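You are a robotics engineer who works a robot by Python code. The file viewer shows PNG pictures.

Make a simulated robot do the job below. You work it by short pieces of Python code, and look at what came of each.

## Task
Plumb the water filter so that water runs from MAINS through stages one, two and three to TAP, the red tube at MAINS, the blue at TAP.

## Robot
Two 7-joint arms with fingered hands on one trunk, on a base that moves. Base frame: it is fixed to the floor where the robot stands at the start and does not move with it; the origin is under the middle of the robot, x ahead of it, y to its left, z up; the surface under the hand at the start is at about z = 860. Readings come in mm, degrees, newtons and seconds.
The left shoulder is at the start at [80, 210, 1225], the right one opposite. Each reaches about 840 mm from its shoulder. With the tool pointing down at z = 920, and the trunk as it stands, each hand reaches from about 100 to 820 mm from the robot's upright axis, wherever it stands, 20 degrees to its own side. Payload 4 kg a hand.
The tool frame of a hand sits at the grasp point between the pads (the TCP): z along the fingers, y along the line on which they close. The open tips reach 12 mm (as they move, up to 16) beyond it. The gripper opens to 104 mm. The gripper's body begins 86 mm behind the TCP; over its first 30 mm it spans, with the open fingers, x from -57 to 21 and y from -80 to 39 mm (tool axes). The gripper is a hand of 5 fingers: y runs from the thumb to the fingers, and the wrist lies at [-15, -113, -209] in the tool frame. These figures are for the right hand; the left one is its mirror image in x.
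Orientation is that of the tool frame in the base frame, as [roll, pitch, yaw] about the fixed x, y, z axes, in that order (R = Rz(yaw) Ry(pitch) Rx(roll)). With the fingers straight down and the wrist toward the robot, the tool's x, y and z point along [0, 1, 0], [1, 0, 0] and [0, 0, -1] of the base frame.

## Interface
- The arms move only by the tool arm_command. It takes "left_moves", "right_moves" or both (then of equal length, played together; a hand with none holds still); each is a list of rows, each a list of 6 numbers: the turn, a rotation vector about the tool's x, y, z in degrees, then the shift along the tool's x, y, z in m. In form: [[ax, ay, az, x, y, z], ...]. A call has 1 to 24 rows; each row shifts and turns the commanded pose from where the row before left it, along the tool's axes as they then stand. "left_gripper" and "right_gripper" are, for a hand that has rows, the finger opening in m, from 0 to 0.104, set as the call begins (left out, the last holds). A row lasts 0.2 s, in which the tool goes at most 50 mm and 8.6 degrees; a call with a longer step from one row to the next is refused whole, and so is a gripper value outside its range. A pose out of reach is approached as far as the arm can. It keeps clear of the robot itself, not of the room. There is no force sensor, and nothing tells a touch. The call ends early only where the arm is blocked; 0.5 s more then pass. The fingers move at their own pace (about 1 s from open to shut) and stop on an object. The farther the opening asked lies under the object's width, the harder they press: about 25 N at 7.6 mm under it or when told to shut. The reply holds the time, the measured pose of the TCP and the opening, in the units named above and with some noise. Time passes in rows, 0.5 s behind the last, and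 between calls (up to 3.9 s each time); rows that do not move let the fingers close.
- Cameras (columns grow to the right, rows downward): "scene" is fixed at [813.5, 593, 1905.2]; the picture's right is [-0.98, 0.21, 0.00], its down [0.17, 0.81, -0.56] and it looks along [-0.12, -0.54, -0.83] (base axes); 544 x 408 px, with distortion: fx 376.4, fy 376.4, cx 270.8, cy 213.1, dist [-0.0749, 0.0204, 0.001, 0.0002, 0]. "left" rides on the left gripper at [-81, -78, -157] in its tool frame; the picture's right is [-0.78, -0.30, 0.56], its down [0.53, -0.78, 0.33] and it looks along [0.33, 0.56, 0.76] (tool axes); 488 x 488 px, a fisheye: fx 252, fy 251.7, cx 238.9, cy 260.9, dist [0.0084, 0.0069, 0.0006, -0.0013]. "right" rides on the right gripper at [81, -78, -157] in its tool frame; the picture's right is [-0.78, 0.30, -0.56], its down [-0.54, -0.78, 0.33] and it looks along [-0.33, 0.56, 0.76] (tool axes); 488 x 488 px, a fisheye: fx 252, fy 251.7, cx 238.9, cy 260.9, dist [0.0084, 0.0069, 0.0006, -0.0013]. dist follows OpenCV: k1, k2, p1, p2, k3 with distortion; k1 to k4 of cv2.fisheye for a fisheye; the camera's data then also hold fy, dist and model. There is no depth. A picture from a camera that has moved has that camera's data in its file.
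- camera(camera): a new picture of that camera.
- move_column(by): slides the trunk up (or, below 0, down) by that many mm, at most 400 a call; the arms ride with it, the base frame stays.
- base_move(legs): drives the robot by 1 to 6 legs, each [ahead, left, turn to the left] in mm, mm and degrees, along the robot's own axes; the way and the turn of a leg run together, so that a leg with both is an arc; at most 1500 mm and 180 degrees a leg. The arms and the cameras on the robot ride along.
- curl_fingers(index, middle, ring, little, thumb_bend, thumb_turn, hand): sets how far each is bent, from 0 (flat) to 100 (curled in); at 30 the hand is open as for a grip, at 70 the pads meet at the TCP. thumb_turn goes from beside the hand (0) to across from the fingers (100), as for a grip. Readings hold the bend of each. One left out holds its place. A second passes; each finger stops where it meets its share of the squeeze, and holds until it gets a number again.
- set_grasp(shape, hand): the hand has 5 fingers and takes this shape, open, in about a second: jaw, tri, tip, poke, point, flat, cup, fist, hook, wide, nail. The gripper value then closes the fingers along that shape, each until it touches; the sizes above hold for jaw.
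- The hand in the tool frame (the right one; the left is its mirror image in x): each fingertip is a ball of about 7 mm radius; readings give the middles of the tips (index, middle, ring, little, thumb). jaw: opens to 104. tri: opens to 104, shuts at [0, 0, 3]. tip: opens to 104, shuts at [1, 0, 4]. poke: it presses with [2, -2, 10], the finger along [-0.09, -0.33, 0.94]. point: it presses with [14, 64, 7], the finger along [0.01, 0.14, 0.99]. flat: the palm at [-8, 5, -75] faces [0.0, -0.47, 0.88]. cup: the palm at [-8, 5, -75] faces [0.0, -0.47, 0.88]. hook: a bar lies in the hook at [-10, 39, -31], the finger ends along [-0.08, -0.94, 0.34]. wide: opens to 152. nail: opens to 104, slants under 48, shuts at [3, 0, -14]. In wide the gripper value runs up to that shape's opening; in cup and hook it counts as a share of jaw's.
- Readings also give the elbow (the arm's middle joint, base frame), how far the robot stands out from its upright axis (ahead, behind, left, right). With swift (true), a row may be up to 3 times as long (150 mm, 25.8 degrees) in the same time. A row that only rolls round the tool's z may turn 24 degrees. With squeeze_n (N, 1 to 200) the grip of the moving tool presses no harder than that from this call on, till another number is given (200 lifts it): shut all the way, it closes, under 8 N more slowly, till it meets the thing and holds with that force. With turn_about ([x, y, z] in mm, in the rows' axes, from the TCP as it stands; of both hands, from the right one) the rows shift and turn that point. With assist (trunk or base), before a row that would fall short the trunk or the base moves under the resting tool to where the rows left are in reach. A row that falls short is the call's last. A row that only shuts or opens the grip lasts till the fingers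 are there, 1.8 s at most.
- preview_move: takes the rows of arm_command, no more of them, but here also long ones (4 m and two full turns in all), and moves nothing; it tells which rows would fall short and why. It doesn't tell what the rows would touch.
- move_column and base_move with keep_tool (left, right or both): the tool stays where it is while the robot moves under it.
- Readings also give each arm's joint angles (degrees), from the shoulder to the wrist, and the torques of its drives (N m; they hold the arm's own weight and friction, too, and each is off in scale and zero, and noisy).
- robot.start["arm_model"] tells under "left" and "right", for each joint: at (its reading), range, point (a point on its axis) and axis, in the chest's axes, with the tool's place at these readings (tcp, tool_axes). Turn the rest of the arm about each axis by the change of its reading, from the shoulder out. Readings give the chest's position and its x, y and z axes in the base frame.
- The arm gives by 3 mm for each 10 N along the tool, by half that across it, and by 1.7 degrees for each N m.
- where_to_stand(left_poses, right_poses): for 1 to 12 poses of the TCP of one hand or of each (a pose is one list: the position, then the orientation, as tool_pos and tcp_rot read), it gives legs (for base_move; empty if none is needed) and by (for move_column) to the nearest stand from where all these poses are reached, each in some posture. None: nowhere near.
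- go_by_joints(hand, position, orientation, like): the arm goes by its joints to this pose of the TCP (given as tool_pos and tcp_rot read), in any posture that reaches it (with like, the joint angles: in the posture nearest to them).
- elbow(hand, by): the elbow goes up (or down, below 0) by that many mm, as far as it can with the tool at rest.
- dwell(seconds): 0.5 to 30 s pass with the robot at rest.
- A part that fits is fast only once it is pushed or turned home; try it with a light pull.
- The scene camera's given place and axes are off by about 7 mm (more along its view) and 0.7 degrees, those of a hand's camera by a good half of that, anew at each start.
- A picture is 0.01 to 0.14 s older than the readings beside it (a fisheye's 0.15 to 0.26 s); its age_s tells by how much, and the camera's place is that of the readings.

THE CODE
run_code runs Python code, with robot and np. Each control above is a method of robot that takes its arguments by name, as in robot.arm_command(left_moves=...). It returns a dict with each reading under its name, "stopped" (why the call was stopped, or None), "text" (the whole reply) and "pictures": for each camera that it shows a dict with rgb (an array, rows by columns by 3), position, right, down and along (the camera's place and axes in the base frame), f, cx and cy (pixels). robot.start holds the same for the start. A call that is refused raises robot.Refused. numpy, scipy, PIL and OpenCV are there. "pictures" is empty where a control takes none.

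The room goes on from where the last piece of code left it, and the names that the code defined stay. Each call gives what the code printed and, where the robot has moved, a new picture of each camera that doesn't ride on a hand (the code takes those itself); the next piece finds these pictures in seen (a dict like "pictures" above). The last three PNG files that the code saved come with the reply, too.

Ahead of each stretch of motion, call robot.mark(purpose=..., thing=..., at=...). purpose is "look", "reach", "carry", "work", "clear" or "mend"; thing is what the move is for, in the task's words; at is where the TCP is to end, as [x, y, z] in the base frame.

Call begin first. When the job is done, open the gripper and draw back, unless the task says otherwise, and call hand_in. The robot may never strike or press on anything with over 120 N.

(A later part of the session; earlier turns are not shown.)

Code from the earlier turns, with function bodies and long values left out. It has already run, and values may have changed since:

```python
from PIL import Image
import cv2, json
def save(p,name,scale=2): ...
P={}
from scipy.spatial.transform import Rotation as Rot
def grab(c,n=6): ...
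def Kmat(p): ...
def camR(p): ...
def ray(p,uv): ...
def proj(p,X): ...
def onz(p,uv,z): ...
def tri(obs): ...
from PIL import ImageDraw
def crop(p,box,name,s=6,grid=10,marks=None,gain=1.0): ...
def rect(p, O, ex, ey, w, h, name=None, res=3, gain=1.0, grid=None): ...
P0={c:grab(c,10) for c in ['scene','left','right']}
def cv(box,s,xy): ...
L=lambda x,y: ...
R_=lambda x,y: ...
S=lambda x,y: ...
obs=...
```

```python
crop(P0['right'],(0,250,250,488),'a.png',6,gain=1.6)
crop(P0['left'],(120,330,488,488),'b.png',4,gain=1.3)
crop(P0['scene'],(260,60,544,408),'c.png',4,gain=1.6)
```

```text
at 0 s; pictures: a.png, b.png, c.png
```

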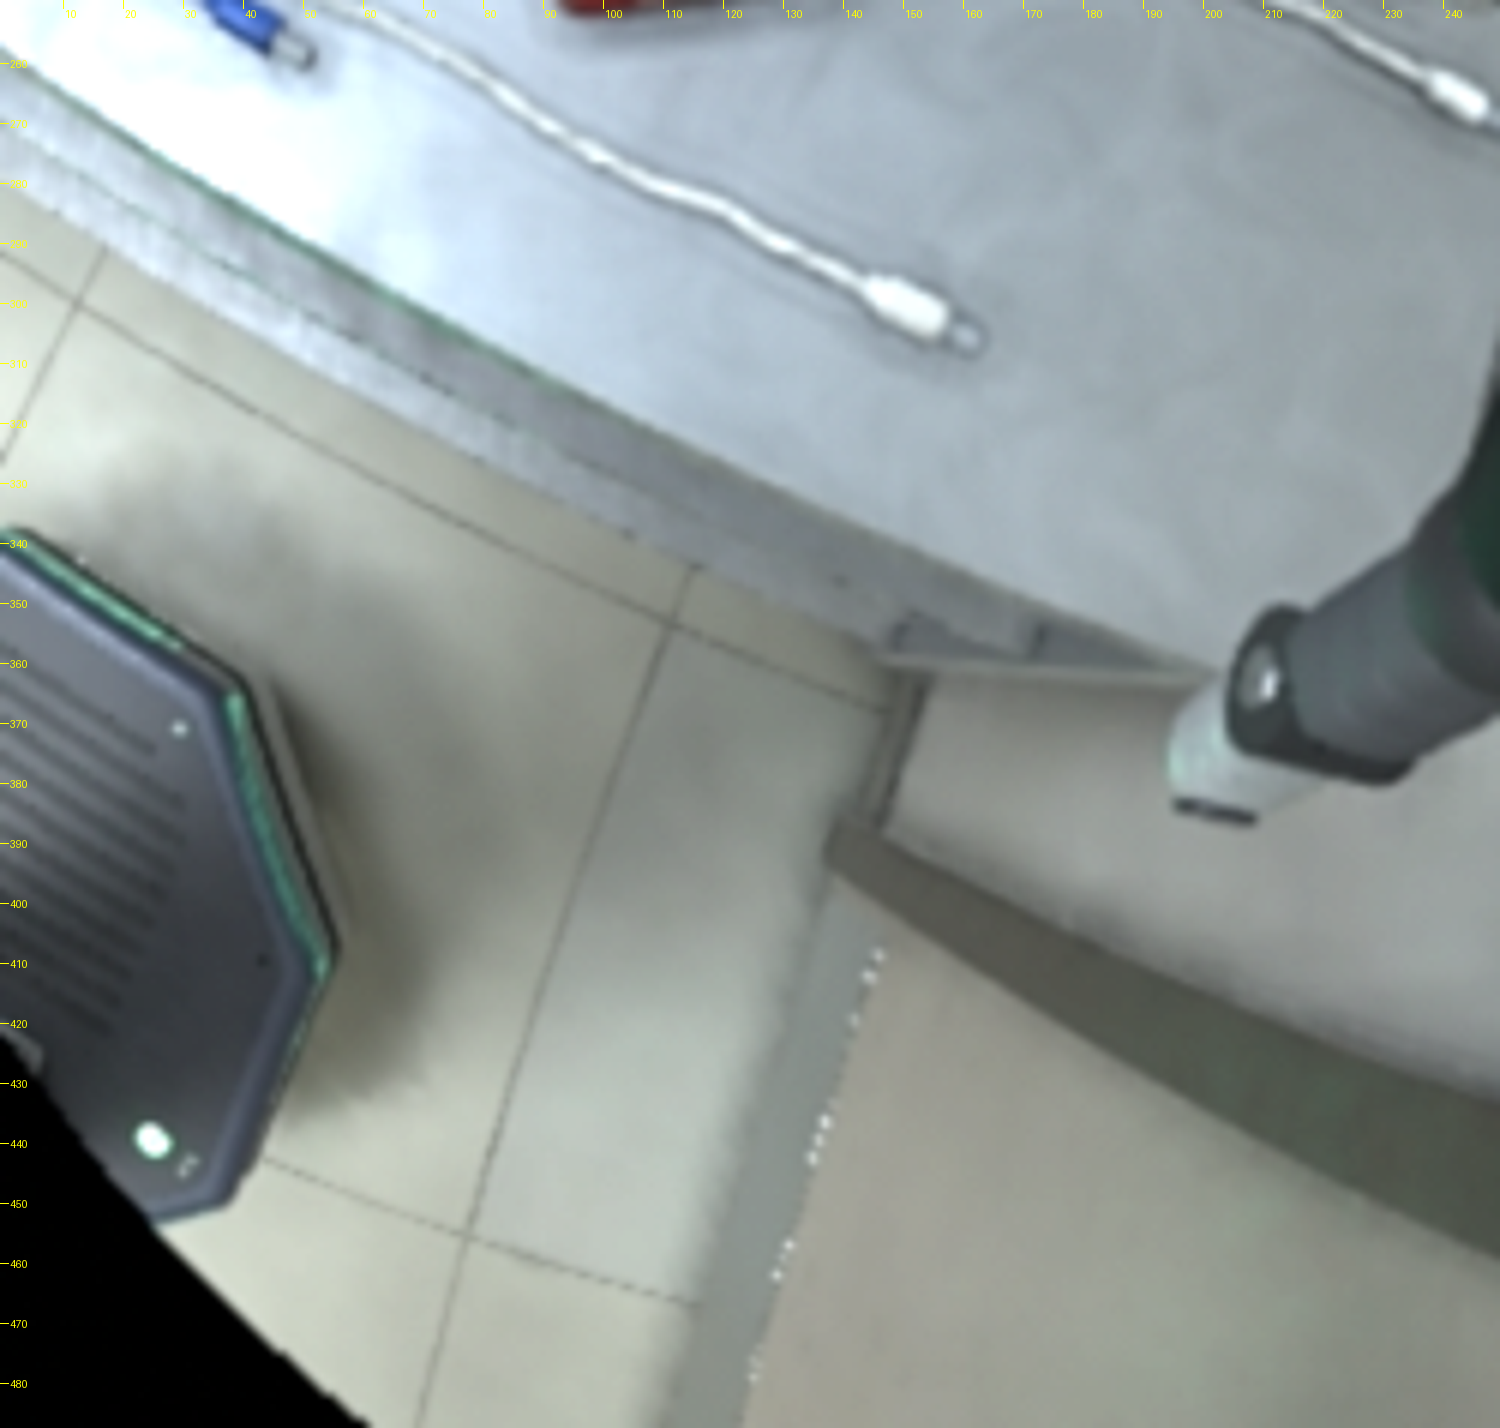

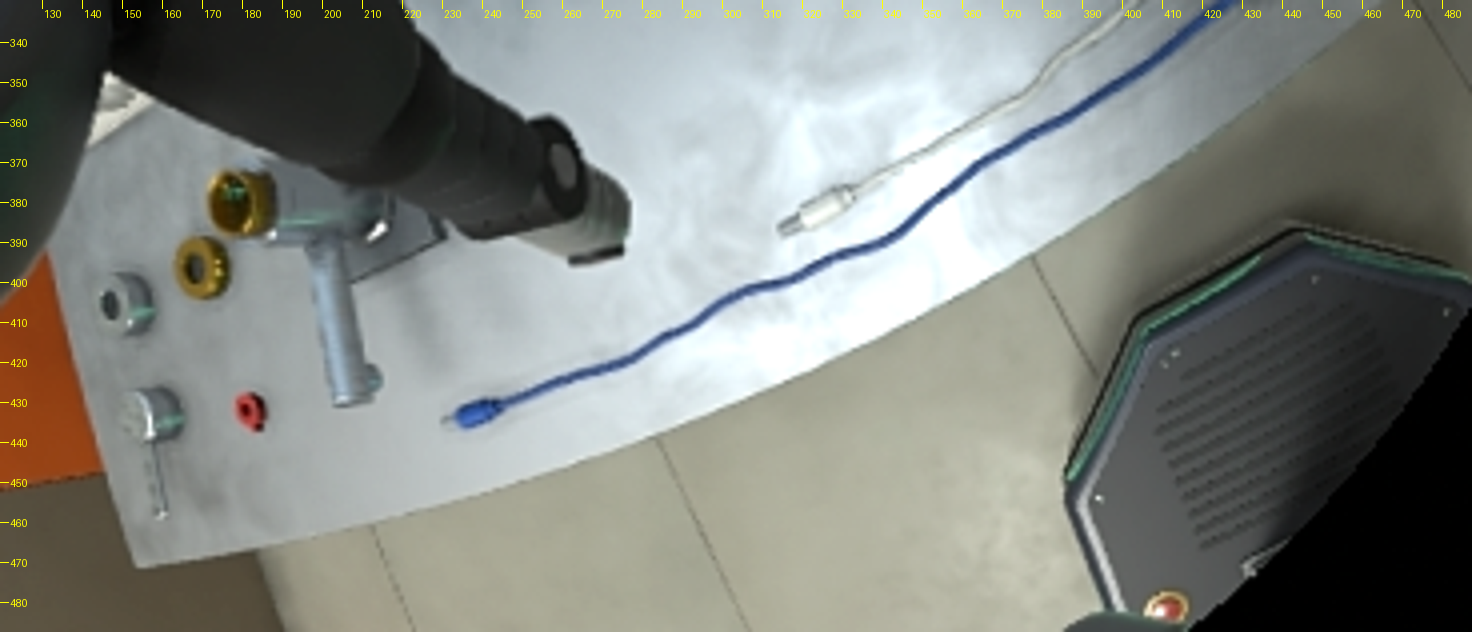

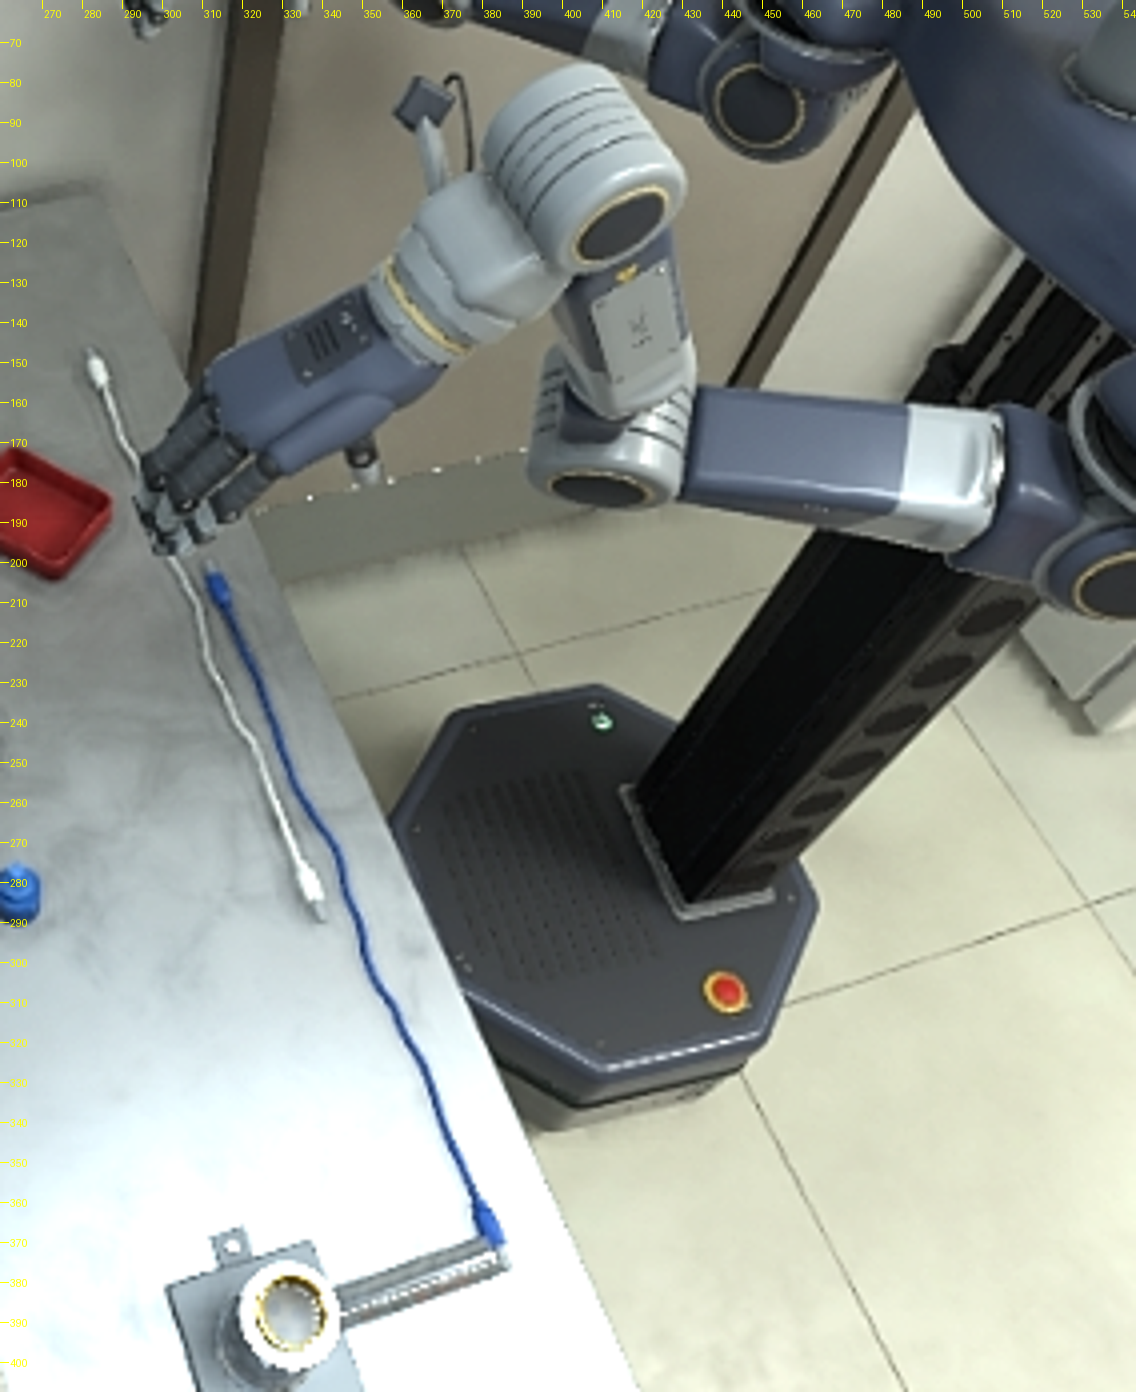

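```python
Ra=lambda x,y:(P0['right'],cv((0,250),6,(x,y)))
Lb=lambda x,y:(P0['left'],cv((120,330),4,(x,y)))
Sc=lambda x,y:(P0['scene'],cv((260,60),4,(x,y)))
print('edge',[onz(*Ra(*q),860) for q in [(0,55),(400,300),(900,545),(1200,665)]])
print('edge',[onz(*Lb(*q),860) for q in [(137,567),(655,437),(1030,256),(1360,0)]])
print('wall floor',[onz(*Ra(*q),0) for q in [(895,680),(825,850),(790,1000),(700,1305)]])
print('shelf',[onz(*Ra(*q),z) for q in [(0,190),(400,420),(690,565)] for z in (100,200)])
print('base corner',tri([Ra(235,700),Lb(1470,280),Sc(393,832)]), tri([Ra(325,965),Sc(453,712)]), tri([Lb(1145,330),Sc(605,1066)]),tri([Lb(1305,237),Sc(466,990)]))
for q in [(1135,318),(1295,228),(1064,478)]: print(onz(*Lb(*q),200))
for q in [(245,680),(340,950)]: print(onz(*Ra(*q),200))
print('spout',tri([Lb(352,400),Sc(506,1252)]), 'body top', tri([Lb(235,202),Sc(291,1312)]))
print('can tops',tri([(P0['left'],(304.5,103.5)),R_(0,0)[0:1]+((179,62),),S(292,440)]),tri([R_(1143,80),S(260,262)]),tri([R_(1432,296),S(231,112)]))
print('can base',tri([L(410,570),R_(666,232)]),tri([L(652,378),R_(924,400)]),tri([L(862,210),R_(1186,562)]))
print('tray',[tri(o) for o in [[L(965,857),R_(303,797),S(648,533)],[L(1175,888),R_(560,772),S(717,460)],[L(1162,1158),R_(603,955),S(838,520)],[L(935,1115),R_(325,1000),S(768,600)]]])
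print('fittings',tri([L(35,1170),R_(63,150),S(592,1047)]))
AM=robot.start['arm_model']
def fk(h,q):
    m=AM[h];R=np.eye(3);t=np.zeros(3);pts=[];axs=[]
    for i in range(7):
        a=np.array(m['axis'][i]);a=a/np.linalg.norm(a);p=np.array(m['point'][i])
        pts.append(R@p+t);axs.append(R@a)
        Ri=Rot.from_rotvec(a*np.radians(q[i]-m['at'][i])).as_matrix()
        t=R@(p-Ri@p)+t;R=R@Ri
    return R@np.array(m['tcp'])+t,R@np.array(m['tool_axes']).T,np.array(pts),np.array(axs)
print(fk('right',[0,0,0,0,0,0,0]))
```

```text
edge [array([463.5,   0.1, 860. ]), array([ 477.9, -172.3,  860. ]), array([ 493.6, -364.5,  860. ]), array([ 503.3, -487.6,  860. ])]
edge [array([389.5, 880. , 860. ]), array([431.7, 347.1, 860. ]), array([452.4, 107.9, 860. ]), array([ 479. , -105.3,  860. ])]
wall floor [array([ 518.1, -583.7,    0. ]), array([ 346.7, -586.6,    0. ]), array([ 204.8, -609.4,    0. ]), array([-105.6, -634.8,    0. ])]
shelf [array([456.7, 296. , 100. ]), array([452.8, 253.2, 200. ]), array([496.3, -99.7, 100. ]), array([ 489.4, -112. ,  200. ]), array([ 516.4, -363.7,  100. ]), array([ 507.9, -355.5,  200. ])]
base corner (array([ 227.5, -128.7,  359.4]), [[-2.4, 10.0], [-26.6, -6.3], [3.6, -18.0]]) (array([ 109.8, -235.1,  247.8]), [[-0.8, 0.9], [-1.1, 0.0]]) (array([146.6, 161.5, 164.6]), [[-5.9, 20.6], [-21.3, -7.3]]) (array([  27.2, -134.3, -465.4]), [[-2.6, 11.5], [-11.6, -4.5]])
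[254.7 104.2 200. ]
[255.6 -96.7 200. ]
[109.3 244.6 200. ]
[261.3 -99.7 200. ]
[ 119.  -241.6  200. ]
spout (array([507.4, 479.8, 953.7]), [[-0.1, 0.5], [-0.6, -0.0]]) body top (array([645.8, 489.8, 993.5]), [[0.2, -1.6], [1.8, 0.3]])
can tops (array([ 914.7,  -76.8, 1159.6]), [[2.1, -0.6], [1.6, -1.7], [0.7, 2.2]]) (array([ 921.4, -209. , 1163.9]), [[2.6, -0.7], [1.1, 1.7]]) (array([ 931.3, -338.8, 1164.7]), [[2.8, -0.6], [1.0, 2.0]])
can base (array([923.3, -71.3, 973. ]), [[-0.2, -0.7], [-0.6, 0.4]]) (array([ 935.9, -208.1,  969.9]), [[0.0, 0.1], [0.0, -0.0]]) (array([ 945.1, -343.9,  976.5]), [[-0.1, -0.3], [-0.2, 0.2]])
tray [(array([ 690.1, -145.1,  935.3]), [[-1.8, 11.9], [24.0, -13.3], [11.2, 1.4]]), (array([ 664.3, -197. ,  964.4]), [[-8.8, -4.8], [-2.8, 6.0], [1.9, -3.0]]), (array([ 613.6, -197.4,  896.6]), [[3.2, -15.8], [-28.6, 8.7], [-7.6, -4.6]]), (array([ 645.2, -145.7,  830.2]), [[11.2, 4.0], [3.7, -10.1], [0.5, 4.2]])]
fittings (array([817.3, 184.2, 928.1]), [[1.2, -0.6], [0.0, -0.8], [0.5, 0.7]])
(array([  43.6, -194.5, -835. ]), array([[-0. ,  0.8, -0.6],
       [ 1. , -0. , -0. ],
       [-0. , -0.6, -0.8]]), array([[  76.1, -208.4,   70.6],
       [  76.3, -208.5,    0.6],
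       [  76.5, -208.6,  -89.4],
       [  57.2, -208.9, -299.4],
       [  77.4, -209. , -395.4],
       [  78.2, -209.2, -599.4],
       [  78.4, -209.3, -669.5]]), array([[ 0., -0., -1.],
       [ 0., -1.,  0.],
       [ 0., -0., -1.],
       [ 0., -1.,  0.],
       [ 0., -0., -1.],
       [ 0., -1.,  0.],
       [ 0., -0., -1.]]))
at 0 s; pictures: none, as the robot has not moved
```

```python
from scipy.optimize import least_squares
Z=np.array([0,0,1.])
def Rz(a): return Rot.from_euler('z',a,degrees=True).as_matrix()
def toolR(h,psi,th,roll=0,pitch=0):
    # psi heading of plug tip; th tilt; roll>0 swings the wrist toward the arm's own side
    a=np.array([np.cos(np.radians(psi)),np.sin(np.radians(psi)),0]);t=np.radians(th)
    z=-np.cos(t)*Z+np.sin(t)*a; x=np.cos(t)*a+np.sin(t)*Z
    if h=='left': x=-x
    R=np.c_[x,np.cross(z,x),z]
    return Rot.from_rotvec(a*np.radians(roll)*(1 if h=='right' else -1)).as_matrix()@R
def tochest(st,p,R):
    B=Rz(st[2]); return B.T@(np.array(p)-np.array([st[0],st[1],st[3]])),B.T@R
def toworld(st,p): return np.array(p)@Rz(st[2]).T+np.array([st[0],st[1],st[3]])
def ik(h,st,p,R,q0,w=0.02,qref=None):
    pc,Rc=tochest(st,p,R); rg=np.array(AM[h]['range']); q=np.clip(np.array(q0,float),rg[:,0]+1,rg[:,1]-1)
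    mid=rg.mean(1);half=(rg[:,1]-rg[:,0])/2
    for it in range(80):
        t,Rt,pts,axs=fk(h,q)
        e=np.r_[pc-t,200*Rot.from_matrix(Rc@Rt.T).as_rotvec()]
        J=np.r_[np.cross(axs,t-pts).T,200*axs.T]
        Ji=J.T@np.linalg.inv(J@J.T+25*np.eye(6))
        N=np.eye(7)-np.linalg.pinv(J)@J
        u=(q-mid)/half
        g=-u**5*0.2 if qref is None else np.radians(np.array(qref)-q)*0.3-u**7*0.2
        dq=np.degrees(Ji@e+(N@g if it<60 else 0))
        dq*=min(1,15/max(1e-6,np.abs(dq).max()))
        q=np.clip(q+dq,rg[:,0],rg[:,1])
    t,Rt,pts,axs=fk(h,q)
    err=np.linalg.norm(np.r_[pc-t,200*Rot.from_matrix(Rc@Rt.T).as_rotvec()])
    return q,err,toworld(st,pts)
PORT={k:tri(obs[k])[0] for k in ['MAINS','2IN','2OUT','3IN','3OUT','1IN','1OUT','TAP']}
PSI=4.2;NRM=np.array([np.cos(np.radians(PSI)),np.sin(np.radians(PSI)),0])
TH=27
def ins(h,k,roll): return (PORT[k]-14*NRM,toolR(h,PSI,TH,roll))
LP=[('redR',[820,-435,869],toolR('left',-86,TH)),('1IN',*ins('left','1IN',25)),('w1R',[785,-505,869],toolR('left',-86,TH)),('1OUT',*ins('left','1OUT',15)),
('w2R',[572,-328,869],toolR('left',-86,TH)),('3IN',*ins('left','3IN',20)),('blueR',[523,-72,869],toolR('left',-86,TH)),('TAP',*ins('left','TAP',40))]
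RP=[('w1L',[740,25,869],toolR('right',94,TH)),('2IN',*ins('right','2IN',20)),('redL',[779,91,869],toolR('right',94,TH)),('MAINS',*ins('right','MAINS',25)),
('w2L',[526,198,869],toolR('right',94,TH)),('2OUT',*ins('right','2OUT',20)),('blueL',[530,-60,869],toolR('right',100,TH)),('3OUT',*ins('right','3OUT',20))]
def test(h,st,poses):
    q=AM[h]['at'];print('stand',st)
    for n,p,R in poses:
        q,e,pts=ik(h,st,p,R,q)
        print(' ',n,'err %.1f'%e,'q',q.round(),'d %.0f'%np.linalg.norm(pts[5]-pts[1]),'elb',pts[3].round(),'wr',pts[5].round())
for st in [(165,-150,-41,1225),(160,-110,-55,1225),(170,-180,-35,1200)]: test('left',st,LP)
for st in [(165,0,5,1225),(155,-40,20,1225)]: test('right',st,RP)
```

```text
stand (165, -150, -41, 1225)
  redR err 0.0 q [-27.  44.  50.  66. -29. -52.  35.] d 482 elb [ 422. -230.  999.] wr [ 699. -335. 1049.]
  1IN err 0.0 q [-22.  68.  71.  53. -82. -76. 125.] d 520 elb [ 472. -295. 1108.] wr [ 767. -351. 1125.]
  w1R err 0.0 q [-36.  52.  61.  58. -46. -46.  44.] d 506 elb [ 396. -269. 1033.] wr [ 664. -405. 1049.]
  1OUT err 0.0 q [-11.  74.  56.  19. -86. -85. 146.] d 586 elb [ 524. -275. 1131.] wr [ 774. -442. 1116.]
  w2R err 0.0 q [-52. -11.  25. 118. -25. -75.  82.] d 273 elb [357.  33. 934.] wr [ 451. -228. 1049.]
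  3IN err 0.0 q [-21.  60.  72.  74. -75. -75. 104.] d 455 elb [ 465. -277. 1071.] wr [ 759. -236. 1120.]
  blueR err 49.5 q [ -12.   56.  147.  135.   12. -114.  -92.] d 191 elb [ 508. -254. 1073.] wr [ 425.   34. 1062.]
  TAP err 0.0 q [-15.  79.  89.  23.  81.  64. -32.] d 580 elb [ 511. -295. 1171.] wr [ 773. -436. 1125.]
stand (160, -110, -55, 1225)
  redR err 0.0 q [-17.  42.  55.  71. -28. -53.  33.] d 464 elb [ 419. -240.  995.] wr [ 699. -335. 1049.]
  1IN err 0.0 q [-12.  68.  74.  59. -83. -75. 122.] d 502 elb [ 469. -312. 1106.] wr [ 767. -351. 1125.]
  w1R err 0.0 q [-26.  50.  63.  64. -44. -47.  42.] d 489 elb [ 394. -276. 1026.] wr [ 664. -405. 1049.]
  1OUT err 0.0 q [ -3.  71.  62.  31. -89. -84. 140.] d 567 elb [ 509. -300. 1119.] wr [ 774. -442. 1116.]
  w2R err 0.0 q [-84.  66. 127. 121. -21. -36.  -0.] d 260 elb [ 158. -224. 1113.] wr [ 451. -228. 1049.]
  3IN err 0.0 q [-11.  82. 102.  79.  78.  53. -79.] d 437 elb [ 481. -331. 1186.] wr [ 759. -236. 1120.]
  blueR err 160.9 q [-107.   53.  147.  147.  164.   44. -172.] d 132 elb [ 136. -119. 1059.] wr [ 430. -107. 1118.]
  TAP err 0.0 q [ -7.  77.  84.  34.  90.  65. -38.] d 561 elb [ 498. -318. 1158.] wr [ 773. -436. 1125.]
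stand (170, -180, -35, 1200)
  redR err 0.0 q [-31.  45.  49.  69. -27. -56.  32.] d 472 elb [ 422. -243.  979.] wr [ 699. -335. 1049.]
  1IN err 0.0 q [-27.  71.  70.  54. -83. -77. 122.] d 516 elb [ 471. -307. 1096.] wr [ 767. -351. 1125.]
  w1R err 0.0 q [-42.  54.  61.  62. -45. -49.  39.] d 495 elb [ 390. -285. 1016.] wr [ 664. -405. 1049.]
  1OUT err 0.0 q [-18.  75.  58.  23. -87. -86. 142.] d 580 elb [ 514. -290. 1114.] wr [ 774. -442. 1116.]
  w2R err 0.0 q [-91.  76. 125. 123. -18. -38. -19.] d 253 elb [ 169. -280. 1139.] wr [ 451. -228. 1049.]
  3IN err 0.0 q [-27.  82.  97.  75.  78.  58. -79.] d 453 elb [ 474. -323. 1161.] wr [ 759. -236. 1120.]
  blueR err 111.6 q [-107.   46.  147.  147.  164.   63. -172.] d 132 elb [ 169. -182. 1003.] wr [ 434.  -76. 1098.]
  TAP err 0.0 q [-21.  80.  80.  27.  90.  68. -36.] d 574 elb [ 503. -306. 1144.] wr [ 773. -436. 1125.]
stand (165, 0, 5, 1225)
  w1L err 0.0 q [ 26.  36. -59.  81.  29. -56.  44.] d 429 elb [ 410. -279.  978.] wr [ 634.  -91. 1049.]
  2IN err 0.0 q [-15.  54.  -4.  49. -21. -88. 120.] d 529 elb [ 477. -125. 1033.] wr [ 742.  -12. 1119.]
  redL err 0.0 q [ -6.  37. -21.  65.  17. -56.  35.] d 484 elb [ 424. -176.  975.] wr [ 673.  -25. 1049.]
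  MAINS err 0.0 q [-31.  61.  24.  39. -41. -81. 122.] d 552 elb [ 459.  -45. 1065.] wr [ 737.   56. 1122.]
  w2L err 0.0 q [-53.  13.  -3.  96. -18. -69.  67.] d 371 elb [ 288. -160.  929.] wr [ 420.   82. 1049.]
  2OUT err 0.0 q [-29.  57.  44.  54. -53. -77.  99.] d 516 elb [ 454.  -54. 1050.] wr [ 747.  -68. 1119.]
  blueL err 0.0 q [-47. -22.  36. 123.  29. -63.  19.] d 251 elb [ 173. -294.  953.] wr [ 437. -186. 1049.]
  3OUT err 0.0 q [-19.  60.  57.  57. -55. -70.  79.] d 507 elb [ 485.  -82. 1067.] wr [ 756. -201. 1121.]
stand (155, -40, 20, 1225)
  w1L err 0.0 q [ 42.  28. -57.  89.  22. -60.  44.] d 398 elb [ 414. -274.  956.] wr [ 634.  -91. 1049.]
  2IN err 0.0 q [ -7.  47.   5.  61. -29. -92. 117.] d 498 elb [ 483. -115. 1008.] wr [ 742.  -12. 1119.]
  redL err 0.0 q [  0.  30. -10.  74.  10. -60.  34.] d 454 elb [ 425. -168.  957.] wr [ 673.  -25. 1049.]
  MAINS err 0.0 q [-28.  58.  40.  51. -52. -82. 117.] d 523 elb [ 454.  -19. 1053.] wr [ 737.   56. 1122.]
  w2L err 0.0 q [-56.  12.  10.  98. -24. -71.  71.] d 362 elb [ 306. -169.  928.] wr [ 420.   82. 1049.]
  2OUT err 0.0 q [-26.  57.  58.  66. -61. -75.  94.] d 482 elb [ 457.  -23. 1052.] wr [ 747.  -68. 1119.]
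  blueL err 0.0 q [-39. -33.  32. 128.  23. -55.  32.] d 226 elb [ 198. -357.  983.] wr [ 437. -186. 1049.]
  3OUT err 0.0 q [-12.  57.  62.  70. -55. -72.  74.] d 470 elb [ 497.  -63. 1054.] wr [ 756. -201. 1121.]
at 0 s; pictures: none, as the robot has not moved
```

```python
RP=[('w1L',[740,25,869],toolR('right',94,TH)),('2IN',*ins('right','2IN',20)),('redL',[779,91,869],toolR('right',94,TH)),('MAINS',*ins('right','MAINS',20)),
('w2L',[526,198,869],toolR('right',94,TH)),('2OUT',*ins('right','2OUT',20)),('blueL',[478,462,869],toolR('right',94,TH)),('3OUT',*ins('right','3OUT',20))]
for st in [(150,60,25,1225),(150,130,10,1225),(160,150,4.5,1225),(150,130,10,1300)]: test('right',st,RP)
LP2=[('redR',[820,-435,869],toolR('left',-86,TH)),('1OUT',*ins('left','1OUT',12)),('mid',[700,-250,1000],toolR('left',-45,TH)),('blueR',[523,-72,869],toolR('left',-86,TH)),('mid',[700,-250,1000],toolR('left',-45,TH)),('TAP',*ins('left','TAP',35)),('mid',[700,-380,1000],toolR('left',-45,TH)),('w2R',[572,-328,869],toolR('left',-86,TH)),('3IN',*ins('left','3IN',20))]
for st in [(175,-175,-41,1225),(175,-175,-41,1330),(175,-175,-41,1420)]: test('left',st,LP2)
```

```text
stand (150, 60, 25, 1225)
  w1L err 0.0 q [ 57.  17. -40.  96.  30. -68.  15.] d 372 elb [ 362. -145.  934.] wr [ 634.  -91. 1049.]
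  2IN err 0.0 q [ 14.  39.  -0.  74. -21. -93. 105.] d 456 elb [480. -64. 982.] wr [ 742.  -12. 1119.]
  redL err 0.0 q [ 25.  22. -15.  86.  21. -65.  19.] d 413 elb [ 403. -102.  941.] wr [ 673.  -25. 1049.]
  MAINS err 0.0 q [-15.  46.  32.  69. -44. -88. 104.] d 473 elb [ 459.   42. 1006.] wr [ 735.   74. 1119.]
  w2L err 0.0 q [-43.  -9.   9. 118. -17. -68.  65.] d 276 elb [ 280. -157.  932.] wr [ 420.   82. 1049.]
  2OUT err 0.0 q [-11.  52.  58.  75. -51. -76.  77.] d 453 elb [ 484.   51. 1033.] wr [ 747.  -68. 1119.]
  blueL err 0.0 q [-67.  36.  18.  66. -40. -67.  84.] d 481 elb [297.  65. 972.] wr [ 372.  346. 1049.]
  3OUT err 0.0 q [  7.  58.  63.  69. -49. -71.  60.] d 472 elb [ 539.   -3. 1058.] wr [ 756. -201. 1121.]
stand (150, 130, 10, 1225)
  w1L err 0.0 q [ 50.  30. -51.  85.  41. -63.  16.] d 414 elb [ 357. -163.  959.] wr [ 634.  -91. 1049.]
  2IN err 0.0 q [ 12.  47. -14.  62. -10. -88. 108.] d 495 elb [ 469.  -73. 1009.] wr [ 742.  -12. 1119.]
  redL err 0.0 q [ 26.  32. -33.  76.  32. -61.  19.] d 450 elb [ 399. -112.  963.] wr [ 673.  -25. 1049.]
  MAINS err 0.0 q [-11.  49.   9.  58. -29. -87. 109.] d 505 elb [ 460.   16. 1014.] wr [ 735.   74. 1119.]
  w2L err 0.0 q [-24.  -8.  -7. 117.  -6. -65.  47.] d 278 elb [ 212. -100.  932.] wr [ 420.   82. 1049.]
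  2OUT err 0.0 q [ -5.  50.  32.  61. -37. -79.  85.] d 497 elb [ 472.    7. 1022.] wr [ 747.  -68. 1119.]
  blueL err 0.0 q [-60.  31.  -7.  73. -26. -70.  84.] d 458 elb [311.  66. 958.] wr [ 372.  346. 1049.]
  3OUT err 0.0 q [  9.  58.  42.  51. -39. -71.  69.] d 524 elb [ 509.  -43. 1055.] wr [ 756. -201. 1121.]
stand (160, 150, 4.5, 1225)
  w1L err 0.0 q [ 46.  32. -54.  83.  44. -61.  16.] d 423 elb [ 355. -165.  967.] wr [ 634.  -91. 1049.]
  2IN err 0.0 q [  9.  49. -18.  59.  -8. -87. 108.] d 503 elb [ 467.  -74. 1016.] wr [ 742.  -12. 1119.]
  redL err 0.0 q [ 23.  34. -36.  73.  35. -59.  19.] d 457 elb [ 397. -114.  970.] wr [ 673.  -25. 1049.]
  MAINS err 0.0 q [-12.  50.   4.  56. -25. -87. 110.] d 511 elb [ 460.   11. 1017.] wr [ 735.   74. 1119.]
  w2L err 0.0 q [-21.  -8. -12. 117.  -3. -64.  42.] d 278 elb [198. -83. 932.] wr [ 420.   82. 1049.]
  2OUT err 0.0 q [ -6.  51.  25.  58. -32. -79.  87.] d 506 elb [ 469.   -5. 1022.] wr [ 747.  -68. 1119.]
  blueL err 0.0 q [-59.  30. -15.  75. -23. -71.  85.] d 452 elb [318.  65. 956.] wr [ 372.  346. 1049.]
  3OUT err 0.0 q [  8.  59.  34.  47. -34. -71.  72.] d 535 elb [ 500.  -57. 1056.] wr [ 756. -201. 1121.]
stand (150, 130, 10, 1300)
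  w1L err 0.0 q [ 49.  24. -51.  75.  42. -52.   7.] d 451 elb [ 340. -145. 1022.] wr [ 634.  -91. 1049.]
  2IN err 0.0 q [ 10.  43. -12.  54. -13. -76. 110.] d 516 elb [ 451.  -65. 1067.] wr [ 742.  -12. 1119.]
  redL err 0.0 q [ 23.  28. -30.  65.  34. -49.  12.] d 484 elb [ 383. -101. 1029.] wr [ 673.  -25. 1049.]
  MAINS err 0.0 q [-10.  45.   9.  50. -29. -76. 114.] d 526 elb [ 445.    9. 1074.] wr [ 735.   74. 1119.]
  w2L err 0.0 q [-26. -13.  -5. 106.  -6. -49.  48.] d 331 elb [ 195. -113. 1012.] wr [ 420.   82. 1049.]
  2OUT err 0.0 q [ -2.  45.  28.  53. -33. -69.  91.] d 518 elb [ 455.  -10. 1076.] wr [ 747.  -68. 1119.]
  blueL err 0.0 q [-58.  28. -11.  63. -28. -59.  93.] d 492 elb [ 312.   52. 1027.] wr [ 372.  346. 1049.]
  3OUT err 0.0 q [ 12.  53.  38.  43. -35. -61.  74.] d 544 elb [ 492.  -58. 1108.] wr [ 756. -201. 1121.]
stand (175, -175, -41, 1225)
  redR err 0.0 q [-29.  40.  52.  73. -25. -54.  32.] d 460 elb [ 420. -243.  987.] wr [ 699. -335. 1049.]
  1OUT err 0.0 q [-16.  70.  59.  30. -89. -86. 140.] d 570 elb [ 511. -308. 1115.] wr [ 774. -453. 1113.]
  mid err 0.0 q [-67.  52.  80. 121. -69. -72.  51.] d 259 elb [ 279. -283. 1040.] wr [ 543. -254. 1180.]
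  blueR err 43.0 q [  -8.   48.  147.  133.   13. -115.  -89.] d 200 elb [ 519. -249. 1038.] wr [ 418.   33. 1057.]
  mid err 0.0 q [-53. 121. 126. 121.  22.   2. -85.] d 259 elb [ 338. -314. 1391.] wr [ 543. -254. 1180.]
  TAP err 0.0 q [-18.  79.  87.  30.  82.  67. -36.] d 569 elb [ 504. -329. 1165.] wr [ 774. -455. 1126.]
  mid err 0.0 q [ -70.   72.   84.   98.   83.   59. -106.] d 364 elb [ 252. -325. 1133.] wr [ 543. -384. 1180.]
  w2R err 0.5 q [-107.   53.  126.  123.  156.   44. -163.] d 253 elb [ 154. -183. 1053.] wr [ 451. -228. 1049.]
  3IN err 0.0 q [-24.  72.  90.  79.  91.  62. -83.] d 436 elb [ 474. -332. 1132.] wr [ 759. -236. 1120.]
stand (175, -175, -41, 1330)
  redR err 0.0 q [-25.  35.  53.  57. -24. -36.  35.] d 509 elb [ 422. -221. 1078.] wr [ 699. -335. 1049.]
  1OUT err 5.8 q [ -3.  68.  45.   2. -80. -77. 160.] d 599 elb [ 557. -267. 1206.] wr [ 777. -451. 1115.]
  mid err 0.0 q [-55.   4.  50. 113. -40. -89.  90.] d 296 elb [ 356.  -72. 1030.] wr [ 543. -254. 1180.]
  blueR err 10.3 q [-14. -66.  19. 113. -17.  -6.  83.] d 298 elb [ 206.  163. 1224.] wr [ 405.   24. 1048.]
  mid err 0.0 q [ -9.   3.   2. 113. -38. -91.  92.] d 296 elb [ 367.  -62. 1029.] wr [ 543. -254. 1180.]
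  TAP err 0.0 q [ -5.  66.  27.   8. -47. -64. 160.] d 596 elb [ 552. -264. 1194.] wr [ 774. -455. 1126.]
  mid err 0.0 q [-54.  28.  45.  91. -58. -85.  95.] d 392 elb [ 347. -191. 1058.] wr [ 543. -384. 1180.]
  w2R err 0.0 q [-42. -21.  13. 105. -32. -55.  97.] d 335 elb [ 351.   56. 1056.] wr [ 451. -228. 1049.]
  3IN err 0.0 q [-17.  42.  64.  69. -59. -71. 113.] d 473 elb [ 459. -240. 1102.] wr [ 759. -236. 1120.]
stand (175, -175, -41, 1420)
  redR err 0.0 q [-16.  38.  55.  33. -35. -17.  40.] d 564 elb [ 452. -222. 1176.] wr [ 699. -335. 1049.]
  1OUT err 222.1 q [  8.  70.  44.   2. -90. -71. 172.] d 599 elb [ 595. -230. 1305.] wr [ 848. -371. 1225.]
  mid err 0.0 q [-46.  -5.  37. 101. -37. -78. 107.] d 350 elb [ 358.  -24. 1123.] wr [ 543. -254. 1180.]
  blueR err 0.0 q [-28. -57.  13.  93. -92. -15. 165.] d 384 elb [ 272.  178. 1274.] wr [ 402.   28. 1049.]
  mid err 0.0 q [-35.  -5.  26. 101. -38. -77. 106.] d 350 elb [ 353.  -28. 1122.] wr [ 543. -254. 1180.]
  TAP err 197.0 q [  3.  71.  30.   2. -64. -50. 172.] d 599 elb [ 583. -247. 1307.] wr [ 821. -416. 1235.]
  mid err 0.0 q [-53.  20.  43.  80. -55. -76. 108.] d 434 elb [ 353. -156. 1134.] wr [ 543. -384. 1180.]
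  w2R err 0.0 q [-37. -17.   9.  86. -42. -41. 109.] d 413 elb [ 347.   39. 1139.] wr [ 451. -228. 1049.]
  3IN err 0.0 q [-10.  36.  58.  53. -58. -61. 124.] d 519 elb [ 464. -210. 1173.] wr [ 759. -236. 1120.]
at 0 s; pictures: none, as the robot has not moved
```

```python
LOG=[]
def show(r,h=None):
    LOG.append(r)
    for k in r:
        if k in('text','pictures'): continue
        if h and (k.startswith('left') or k.startswith('right')) and not k.startswith(h): continue
        if k in ('chest axes',): continue
        print(k,r[k])
robot.mark(purpose='reach',thing='left end of the far white tube',at=[740,25,872])
r=robot.set_grasp(shape='tip',hand='right');show(r,'right')
Ptip={c:grab(c,6) for c in ['scene','right']}
crop(Ptip['scene'],(280,0,400,80),'a.png',10,gain=1.5)
def leg_to(cur,goal):
    d=Rz(cur[2]).T@np.array([goal[0]-cur[0],goal[1]-cur[1],0]);th=goal[2]-cur[2]
    s=np.sinc(np.radians(th)/2/np.pi)
    v=Rz(-th/2)@d/s
    return [float(v[0]),float(v[1]),float(th)]
leg=leg_to(r['robot x, y, heading'],(140,130,10));print(leg)
r=robot.base_move(legs=[leg]);show(r)
print(r['pictures'].keys())
P1={c:grab(c,8) for c in ['scene','left','right']}
save(P1['left'],'b.png');save(P1['right'],'c.png')
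```

```text
stopped None
t 0.9
right_tool_pos [485.8, -340.1, 1234.7]
right_tcp_rot [-179.9, -0.1, 90.0]
right_opening 103.4
right_shape tip
right_bend [31.0, 90.0, 92.0, 92.0, 30.0, 97.0]
right_fingertips [[-0.4, 58.0, 2.6], [-8.9, -2.2, -43.1], [-25.0, -7.1, -50.0], [-36.0, -9.9, -56.0], [0.1, -59.1, 2.1]]
right_joint angles [52.6, 86.0, -30.5, 91.4, 63.0, -115.6, 18.1]
right_joint torques [-0.42, 12.19, 2.84, 0.45, -0.34, 0.73, -0.12]
right_elbow [253.6, -453.0, 1186.9]
trunk travel left (down, up) [-600.0, 240.0]
robot x, y, heading [4.0, -2.8, 0.1]
stands out [671.0, 270.0, 294.0, 527.0]
chest position [3.5, -1.2, 1225.5]
[147.34503667453004, 120.46289550000084, 9.9]
stopped None
t 3.0
left_tool_pos [700.8, 353.1, 1268.5]
left_tcp_rot [-179.9, -0.1, 99.8]
left_opening 103.9
left_shape jaw
left_bend [30.0, 30.0, 30.0, 30.0, 30.0, 97.0]
left_fingertips [[-6.2, 57.9, 3.0], [11.3, 59.7, 3.9], [27.8, 59.2, -0.1], [43.2, 57.4, -19.3], [-0.4, -59.6, 1.7]]
left_joint angles [-24.9, 91.6, 22.8, 67.2, -36.8, -113.4, -10.8]
left_joint torques [-0.35, 18.48, -3.05, 1.63, 0.13, 1.27, 0.12]
left_elbow [465.7, 267.1, 1215.8]
right_tool_pos [671.9, -121.3, 1237.1]
right_tcp_rot [-179.9, -0.1, 99.9]
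right_opening 103.9
right_shape tip
right_bend [30.0, 93.0, 95.0, 96.0, 30.0, 97.0]
right_fingertips [[0.2, 58.1, 1.5], [-9.2, -3.8, -46.6], [-25.2, -7.3, -55.4], [-36.1, -8.6, -61.5], [-0.7, -61.0, 1.3]]
right_joint angles [52.7, 86.0, -30.5, 91.4, 63.0, -115.5, 18.0]
right_joint torques [-0.12, 11.3, 3.34, 0.79, -0.18, 0.68, -0.15]
right_elbow [462.7, -273.5, 1187.2]
trunk travel left (down, up) [-600.0, 240.0]
robot x, y, heading [136.2, 131.6, 9.9]
stands out [672.0, 270.0, 295.0, 526.0]
chest position [138.5, 131.8, 1224.7]
dict_keys([])
at 3 s; pictures: scene, a.png, b.png, c.png
```

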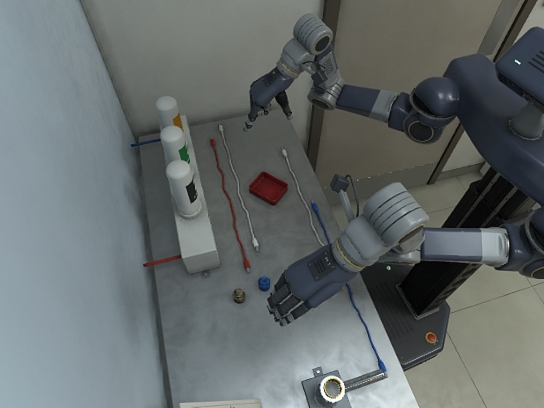

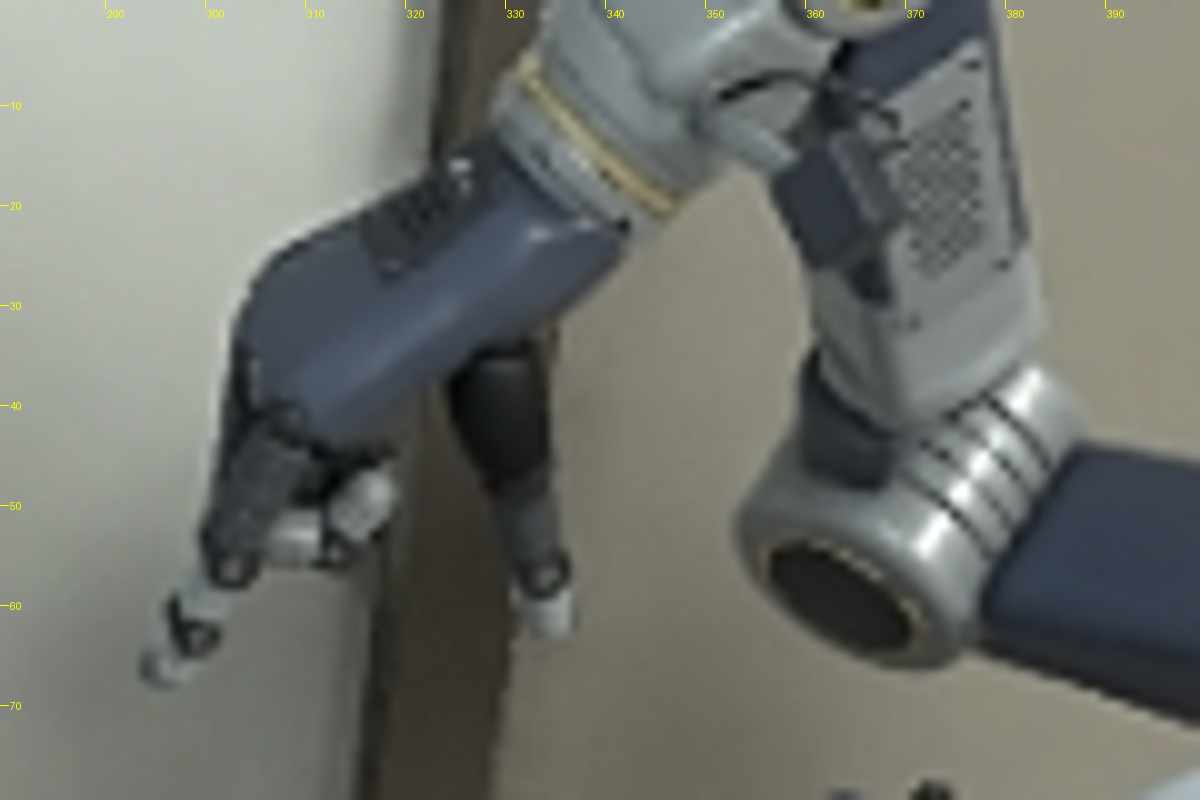

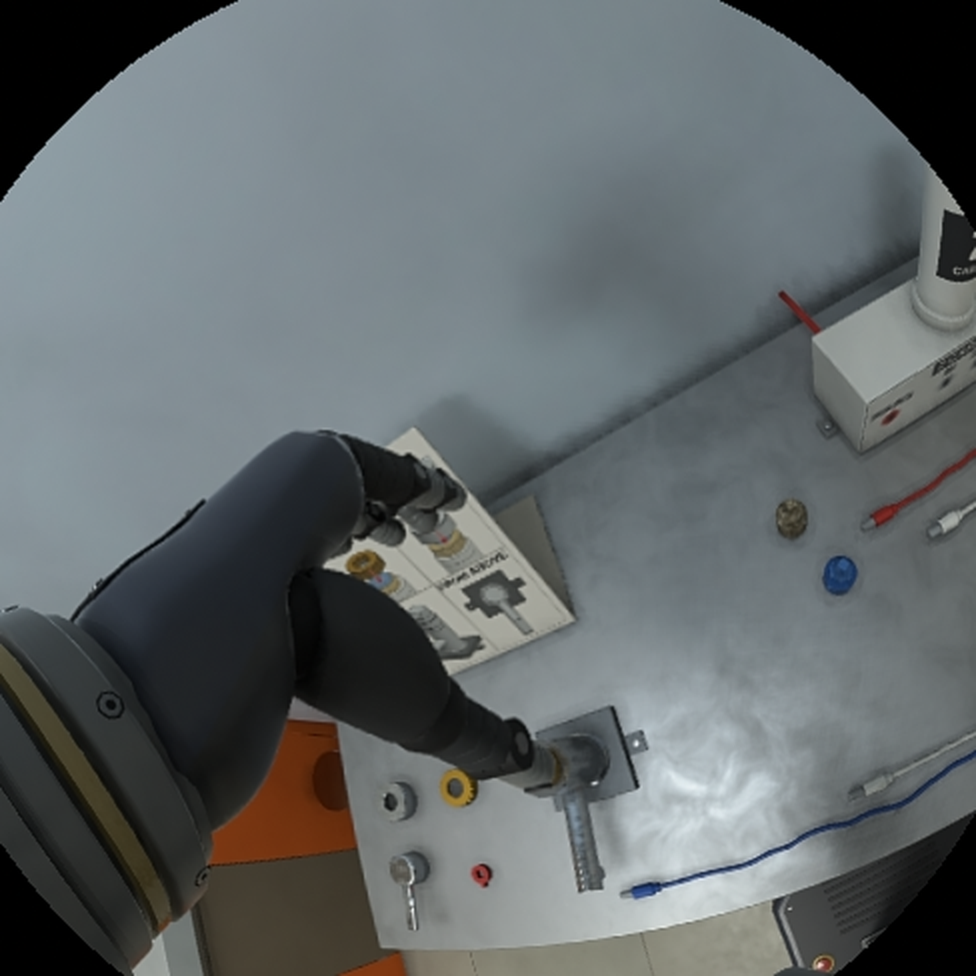

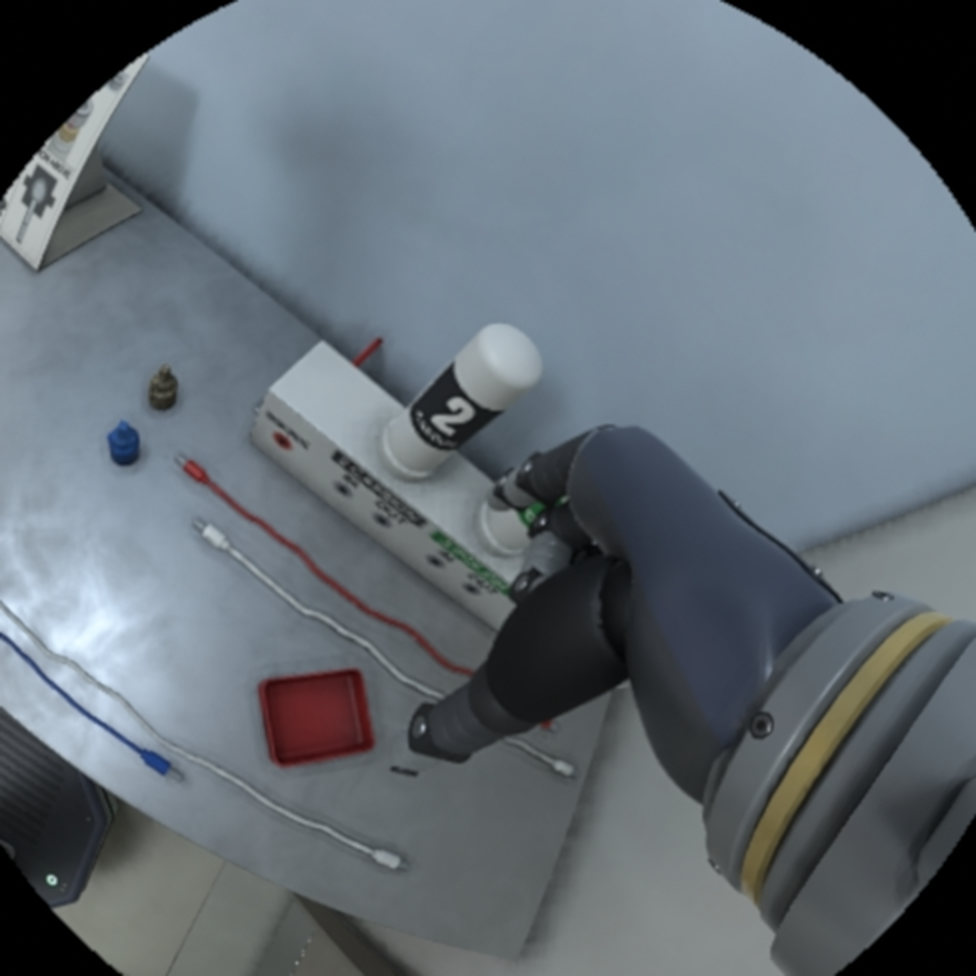

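```python
from scipy.spatial.transform import Slerp
from scipy.interpolate import PchipInterpolator
TH=33
def eul(e): return Rot.from_euler('xyz',e,degrees=True).as_matrix()
def pose(r,h): return np.array(r[h+'_tool_pos'],float),eul(r[h+'_tcp_rot'])
CMD={'right':pose(r,'right'),'left':pose(r,'left')}
def path_poses(p0,R0,wps,n=None,vmax=38,wmax=7.0,ease=True):
    Ps=[np.array(p0,float)]+[np.array(w[0],float) for w in wps];Rs=[R0]+[w[1] for w in wps]
    seg=[max(np.linalg.norm(Ps[i+1]-Ps[i])/vmax,np.degrees(Rot.from_matrix(Rs[i].T@Rs[i+1]).magnitude())/wmax,1e-3) for i in range(len(wps))]
    s=np.r_[0,np.cumsum(seg)]
    f=PchipInterpolator(s,np.array(Ps)) if len(wps)>1 else (lambda u:Ps[0]+np.outer(np.array(u)/s[-1],Ps[1]-Ps[0]))
    sl=Slerp(s,Rot.from_matrix(Rs))
    if n is None: n=int(np.ceil(s[-1]))+(2 if ease and s[-1]>2 else 0)
    while True:
        w=np.ones(n)
        if ease and n>=5: w[0]=w[-1]=0.35;w[1]=w[-2]=0.7
        u=np.clip(np.cumsum(w)/w.sum()*s[-1],0,s[-1])
        pp=f(u);RR=sl(u).as_matrix()
        rows=torows(p0,R0,list(zip(pp,RR)))
        a=np.array(rows)
        if np.linalg.norm(a[:,:3],axis=1).max()<8.4 and np.linalg.norm(a[:,3:],axis=1).max()<0.049: return list(zip(pp,RR))
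        n+=1
def torows(p0,R0,poses):
    rows=[]
    for p,R in poses:
        rows.append([float(v) for v in np.r_[np.degrees(Rot.from_matrix(R0.T@R).as_rotvec()),R0.T@(p-p0)/1000]])
        p0,R0=p,R
    return rows
def preview(h,wps,**k):
    rows=torows(*CMD[h],path_poses(*CMD[h],wps,**k));print(len(rows),'rows')
    print(robot.preview_move(**{h+'_moves':rows[:24]})['text'])
def move(h,wps,grip=None,squeeze=None,hold=0,quiet=False,**k):
    poses=path_poses(*CMD[h],wps,**k) if wps else []
    poses+= [poses[-1] if poses else CMD[h]]*hold
    for i in range(0,len(poses),24):
        ch=poses[i:i+24]
        a={h+'_moves':torows(*CMD[h],ch)}
        if grip is not None and i==0: a[h+'_gripper']=grip/1000
        if squeeze is not None and i==0: a['squeeze_n']=squeeze
        r=robot.arm_command(**a);LOG.append(r)
        if r['stopped']:
            print('STOPPED',r['text']);CMD[h]=pose(r,h);break
        CMD[h]=ch[-1]
    p,R=pose(r,h)
    if not quiet:
        print('t',r['t'],'pos',p,'err',p-CMD[h][0],'roterr',np.degrees(Rot.from_matrix(R@CMD[h][1].T).as_rotvec()).round(2).tolist(),'open',r[h+'_opening'])
        print(' tips',r[h+'_fingertips'][0],r[h+'_fingertips'][4],'q',r[h+'_joint angles'],'elbow',r[h+'_elbow'],'chest',r['chest position'])
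    return r
Rg=toolR('right',94,TH);pg=np.array([740,24,871.])
pre=pg-65*Rg[:,2]
preview('right',[(pre,Rg)])
robot.mark(purpose='reach',thing='left end of the far white tube',at=pg.tolist())
r=move('right',[(pre,Rg)],grip=36)
print(r['text']);print(r['pictures'].keys())
P2={c:grab(c,8) for c in ['right','left']}
save(P2['right'],'a.png')
```

```text
11 rows
every row is in reach
right fingertips at the last pose, as now bent (base frame): [[798.0, -5.0, 923.0], [740.0, -43.0, 959.0], [737.0, -61.0, 957.0], [736.0, -74.0, 956.0], [681.0, -13.0, 923.0]]
t 6.3 pos [743.3 -10.4 925.7] err [0.8 0.9 0.2] roterr [-0.1, -0.01, -0.1] open 35.5
 tips [-0.1, 25.9, 4.1] [0.1, -26.2, 3.2] q [55.8, 38.8, -52.2, 84.9, 55.0, -66.2, 16.0] elbow [360.8, -201.0, 981.7] chest [137.7, 130.5, 1224.2]
t: 6.3
left_tool_pos: [700.7, 353.5, 1269.4]
left_tcp_rot: [180.0, -0.1, 99.8]
left_opening: 103.9
left_shape: jaw
left_bend: [30.0, 30.0, 30.0, 30.0, 30.0, 97.0]
left_fingertips: [[-6.2, 57.9, 3.0], [11.3, 59.7, 3.9], [27.8, 59.2, -0.1], [43.2, 57.4, -19.3], [-0.4, -59.6, 1.7]]
left_joint angles: [-24.9, 91.5, 22.8, 67.2, -36.8, -113.4, -10.8]
left_joint torques: [0.27, 18.21, -2.98, 1.81, 0.24, 1.4, 0.11]
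left_elbow: [465.7, 267.1, 1215.8]
right_tool_pos: [743.3, -10.4, 925.7]
right_tcp_rot: [180.0, -32.9, 93.9]
right_opening: 35.5
right_shape: tip
right_bend: [55.0, 93.0, 95.0, 96.0, 56.0, 100.0]
right_fingertips: [[-0.1, 25.9, 4.1], [-9.0, -3.6, -46.9], [-25.2, -7.3, -55.4], [-37.0, -8.3, -60.5], [0.1, -26.2, 3.2]]
right_joint angles: [55.8, 38.8, -52.2, 84.9, 55.0, -66.2, 16.0]
right_joint torques: [-0.32, 10.19, 2.83, 5.45, 0.34, 0.74, -0.09]
right_elbow: [360.8, -201.0, 981.7]
right joints allow a turn about the tool's z of: [150.0, -100.0]
trunk travel left (down, up): [-600.0, 240.0]
robot x, y, heading: [136.1, 131.5, 9.8]
stands out: [671.0, 270.0, 295.0, 428.0]
chest position: [137.7, 130.5, 1224.2]
chest axes: [[0.9853, 0.1709, -0.0029], [-0.1709, 0.9853, 0.001], [0.003, -0.0004, 1.0]]
dict_keys([])
at 6 s; pictures: scene, a.png
```

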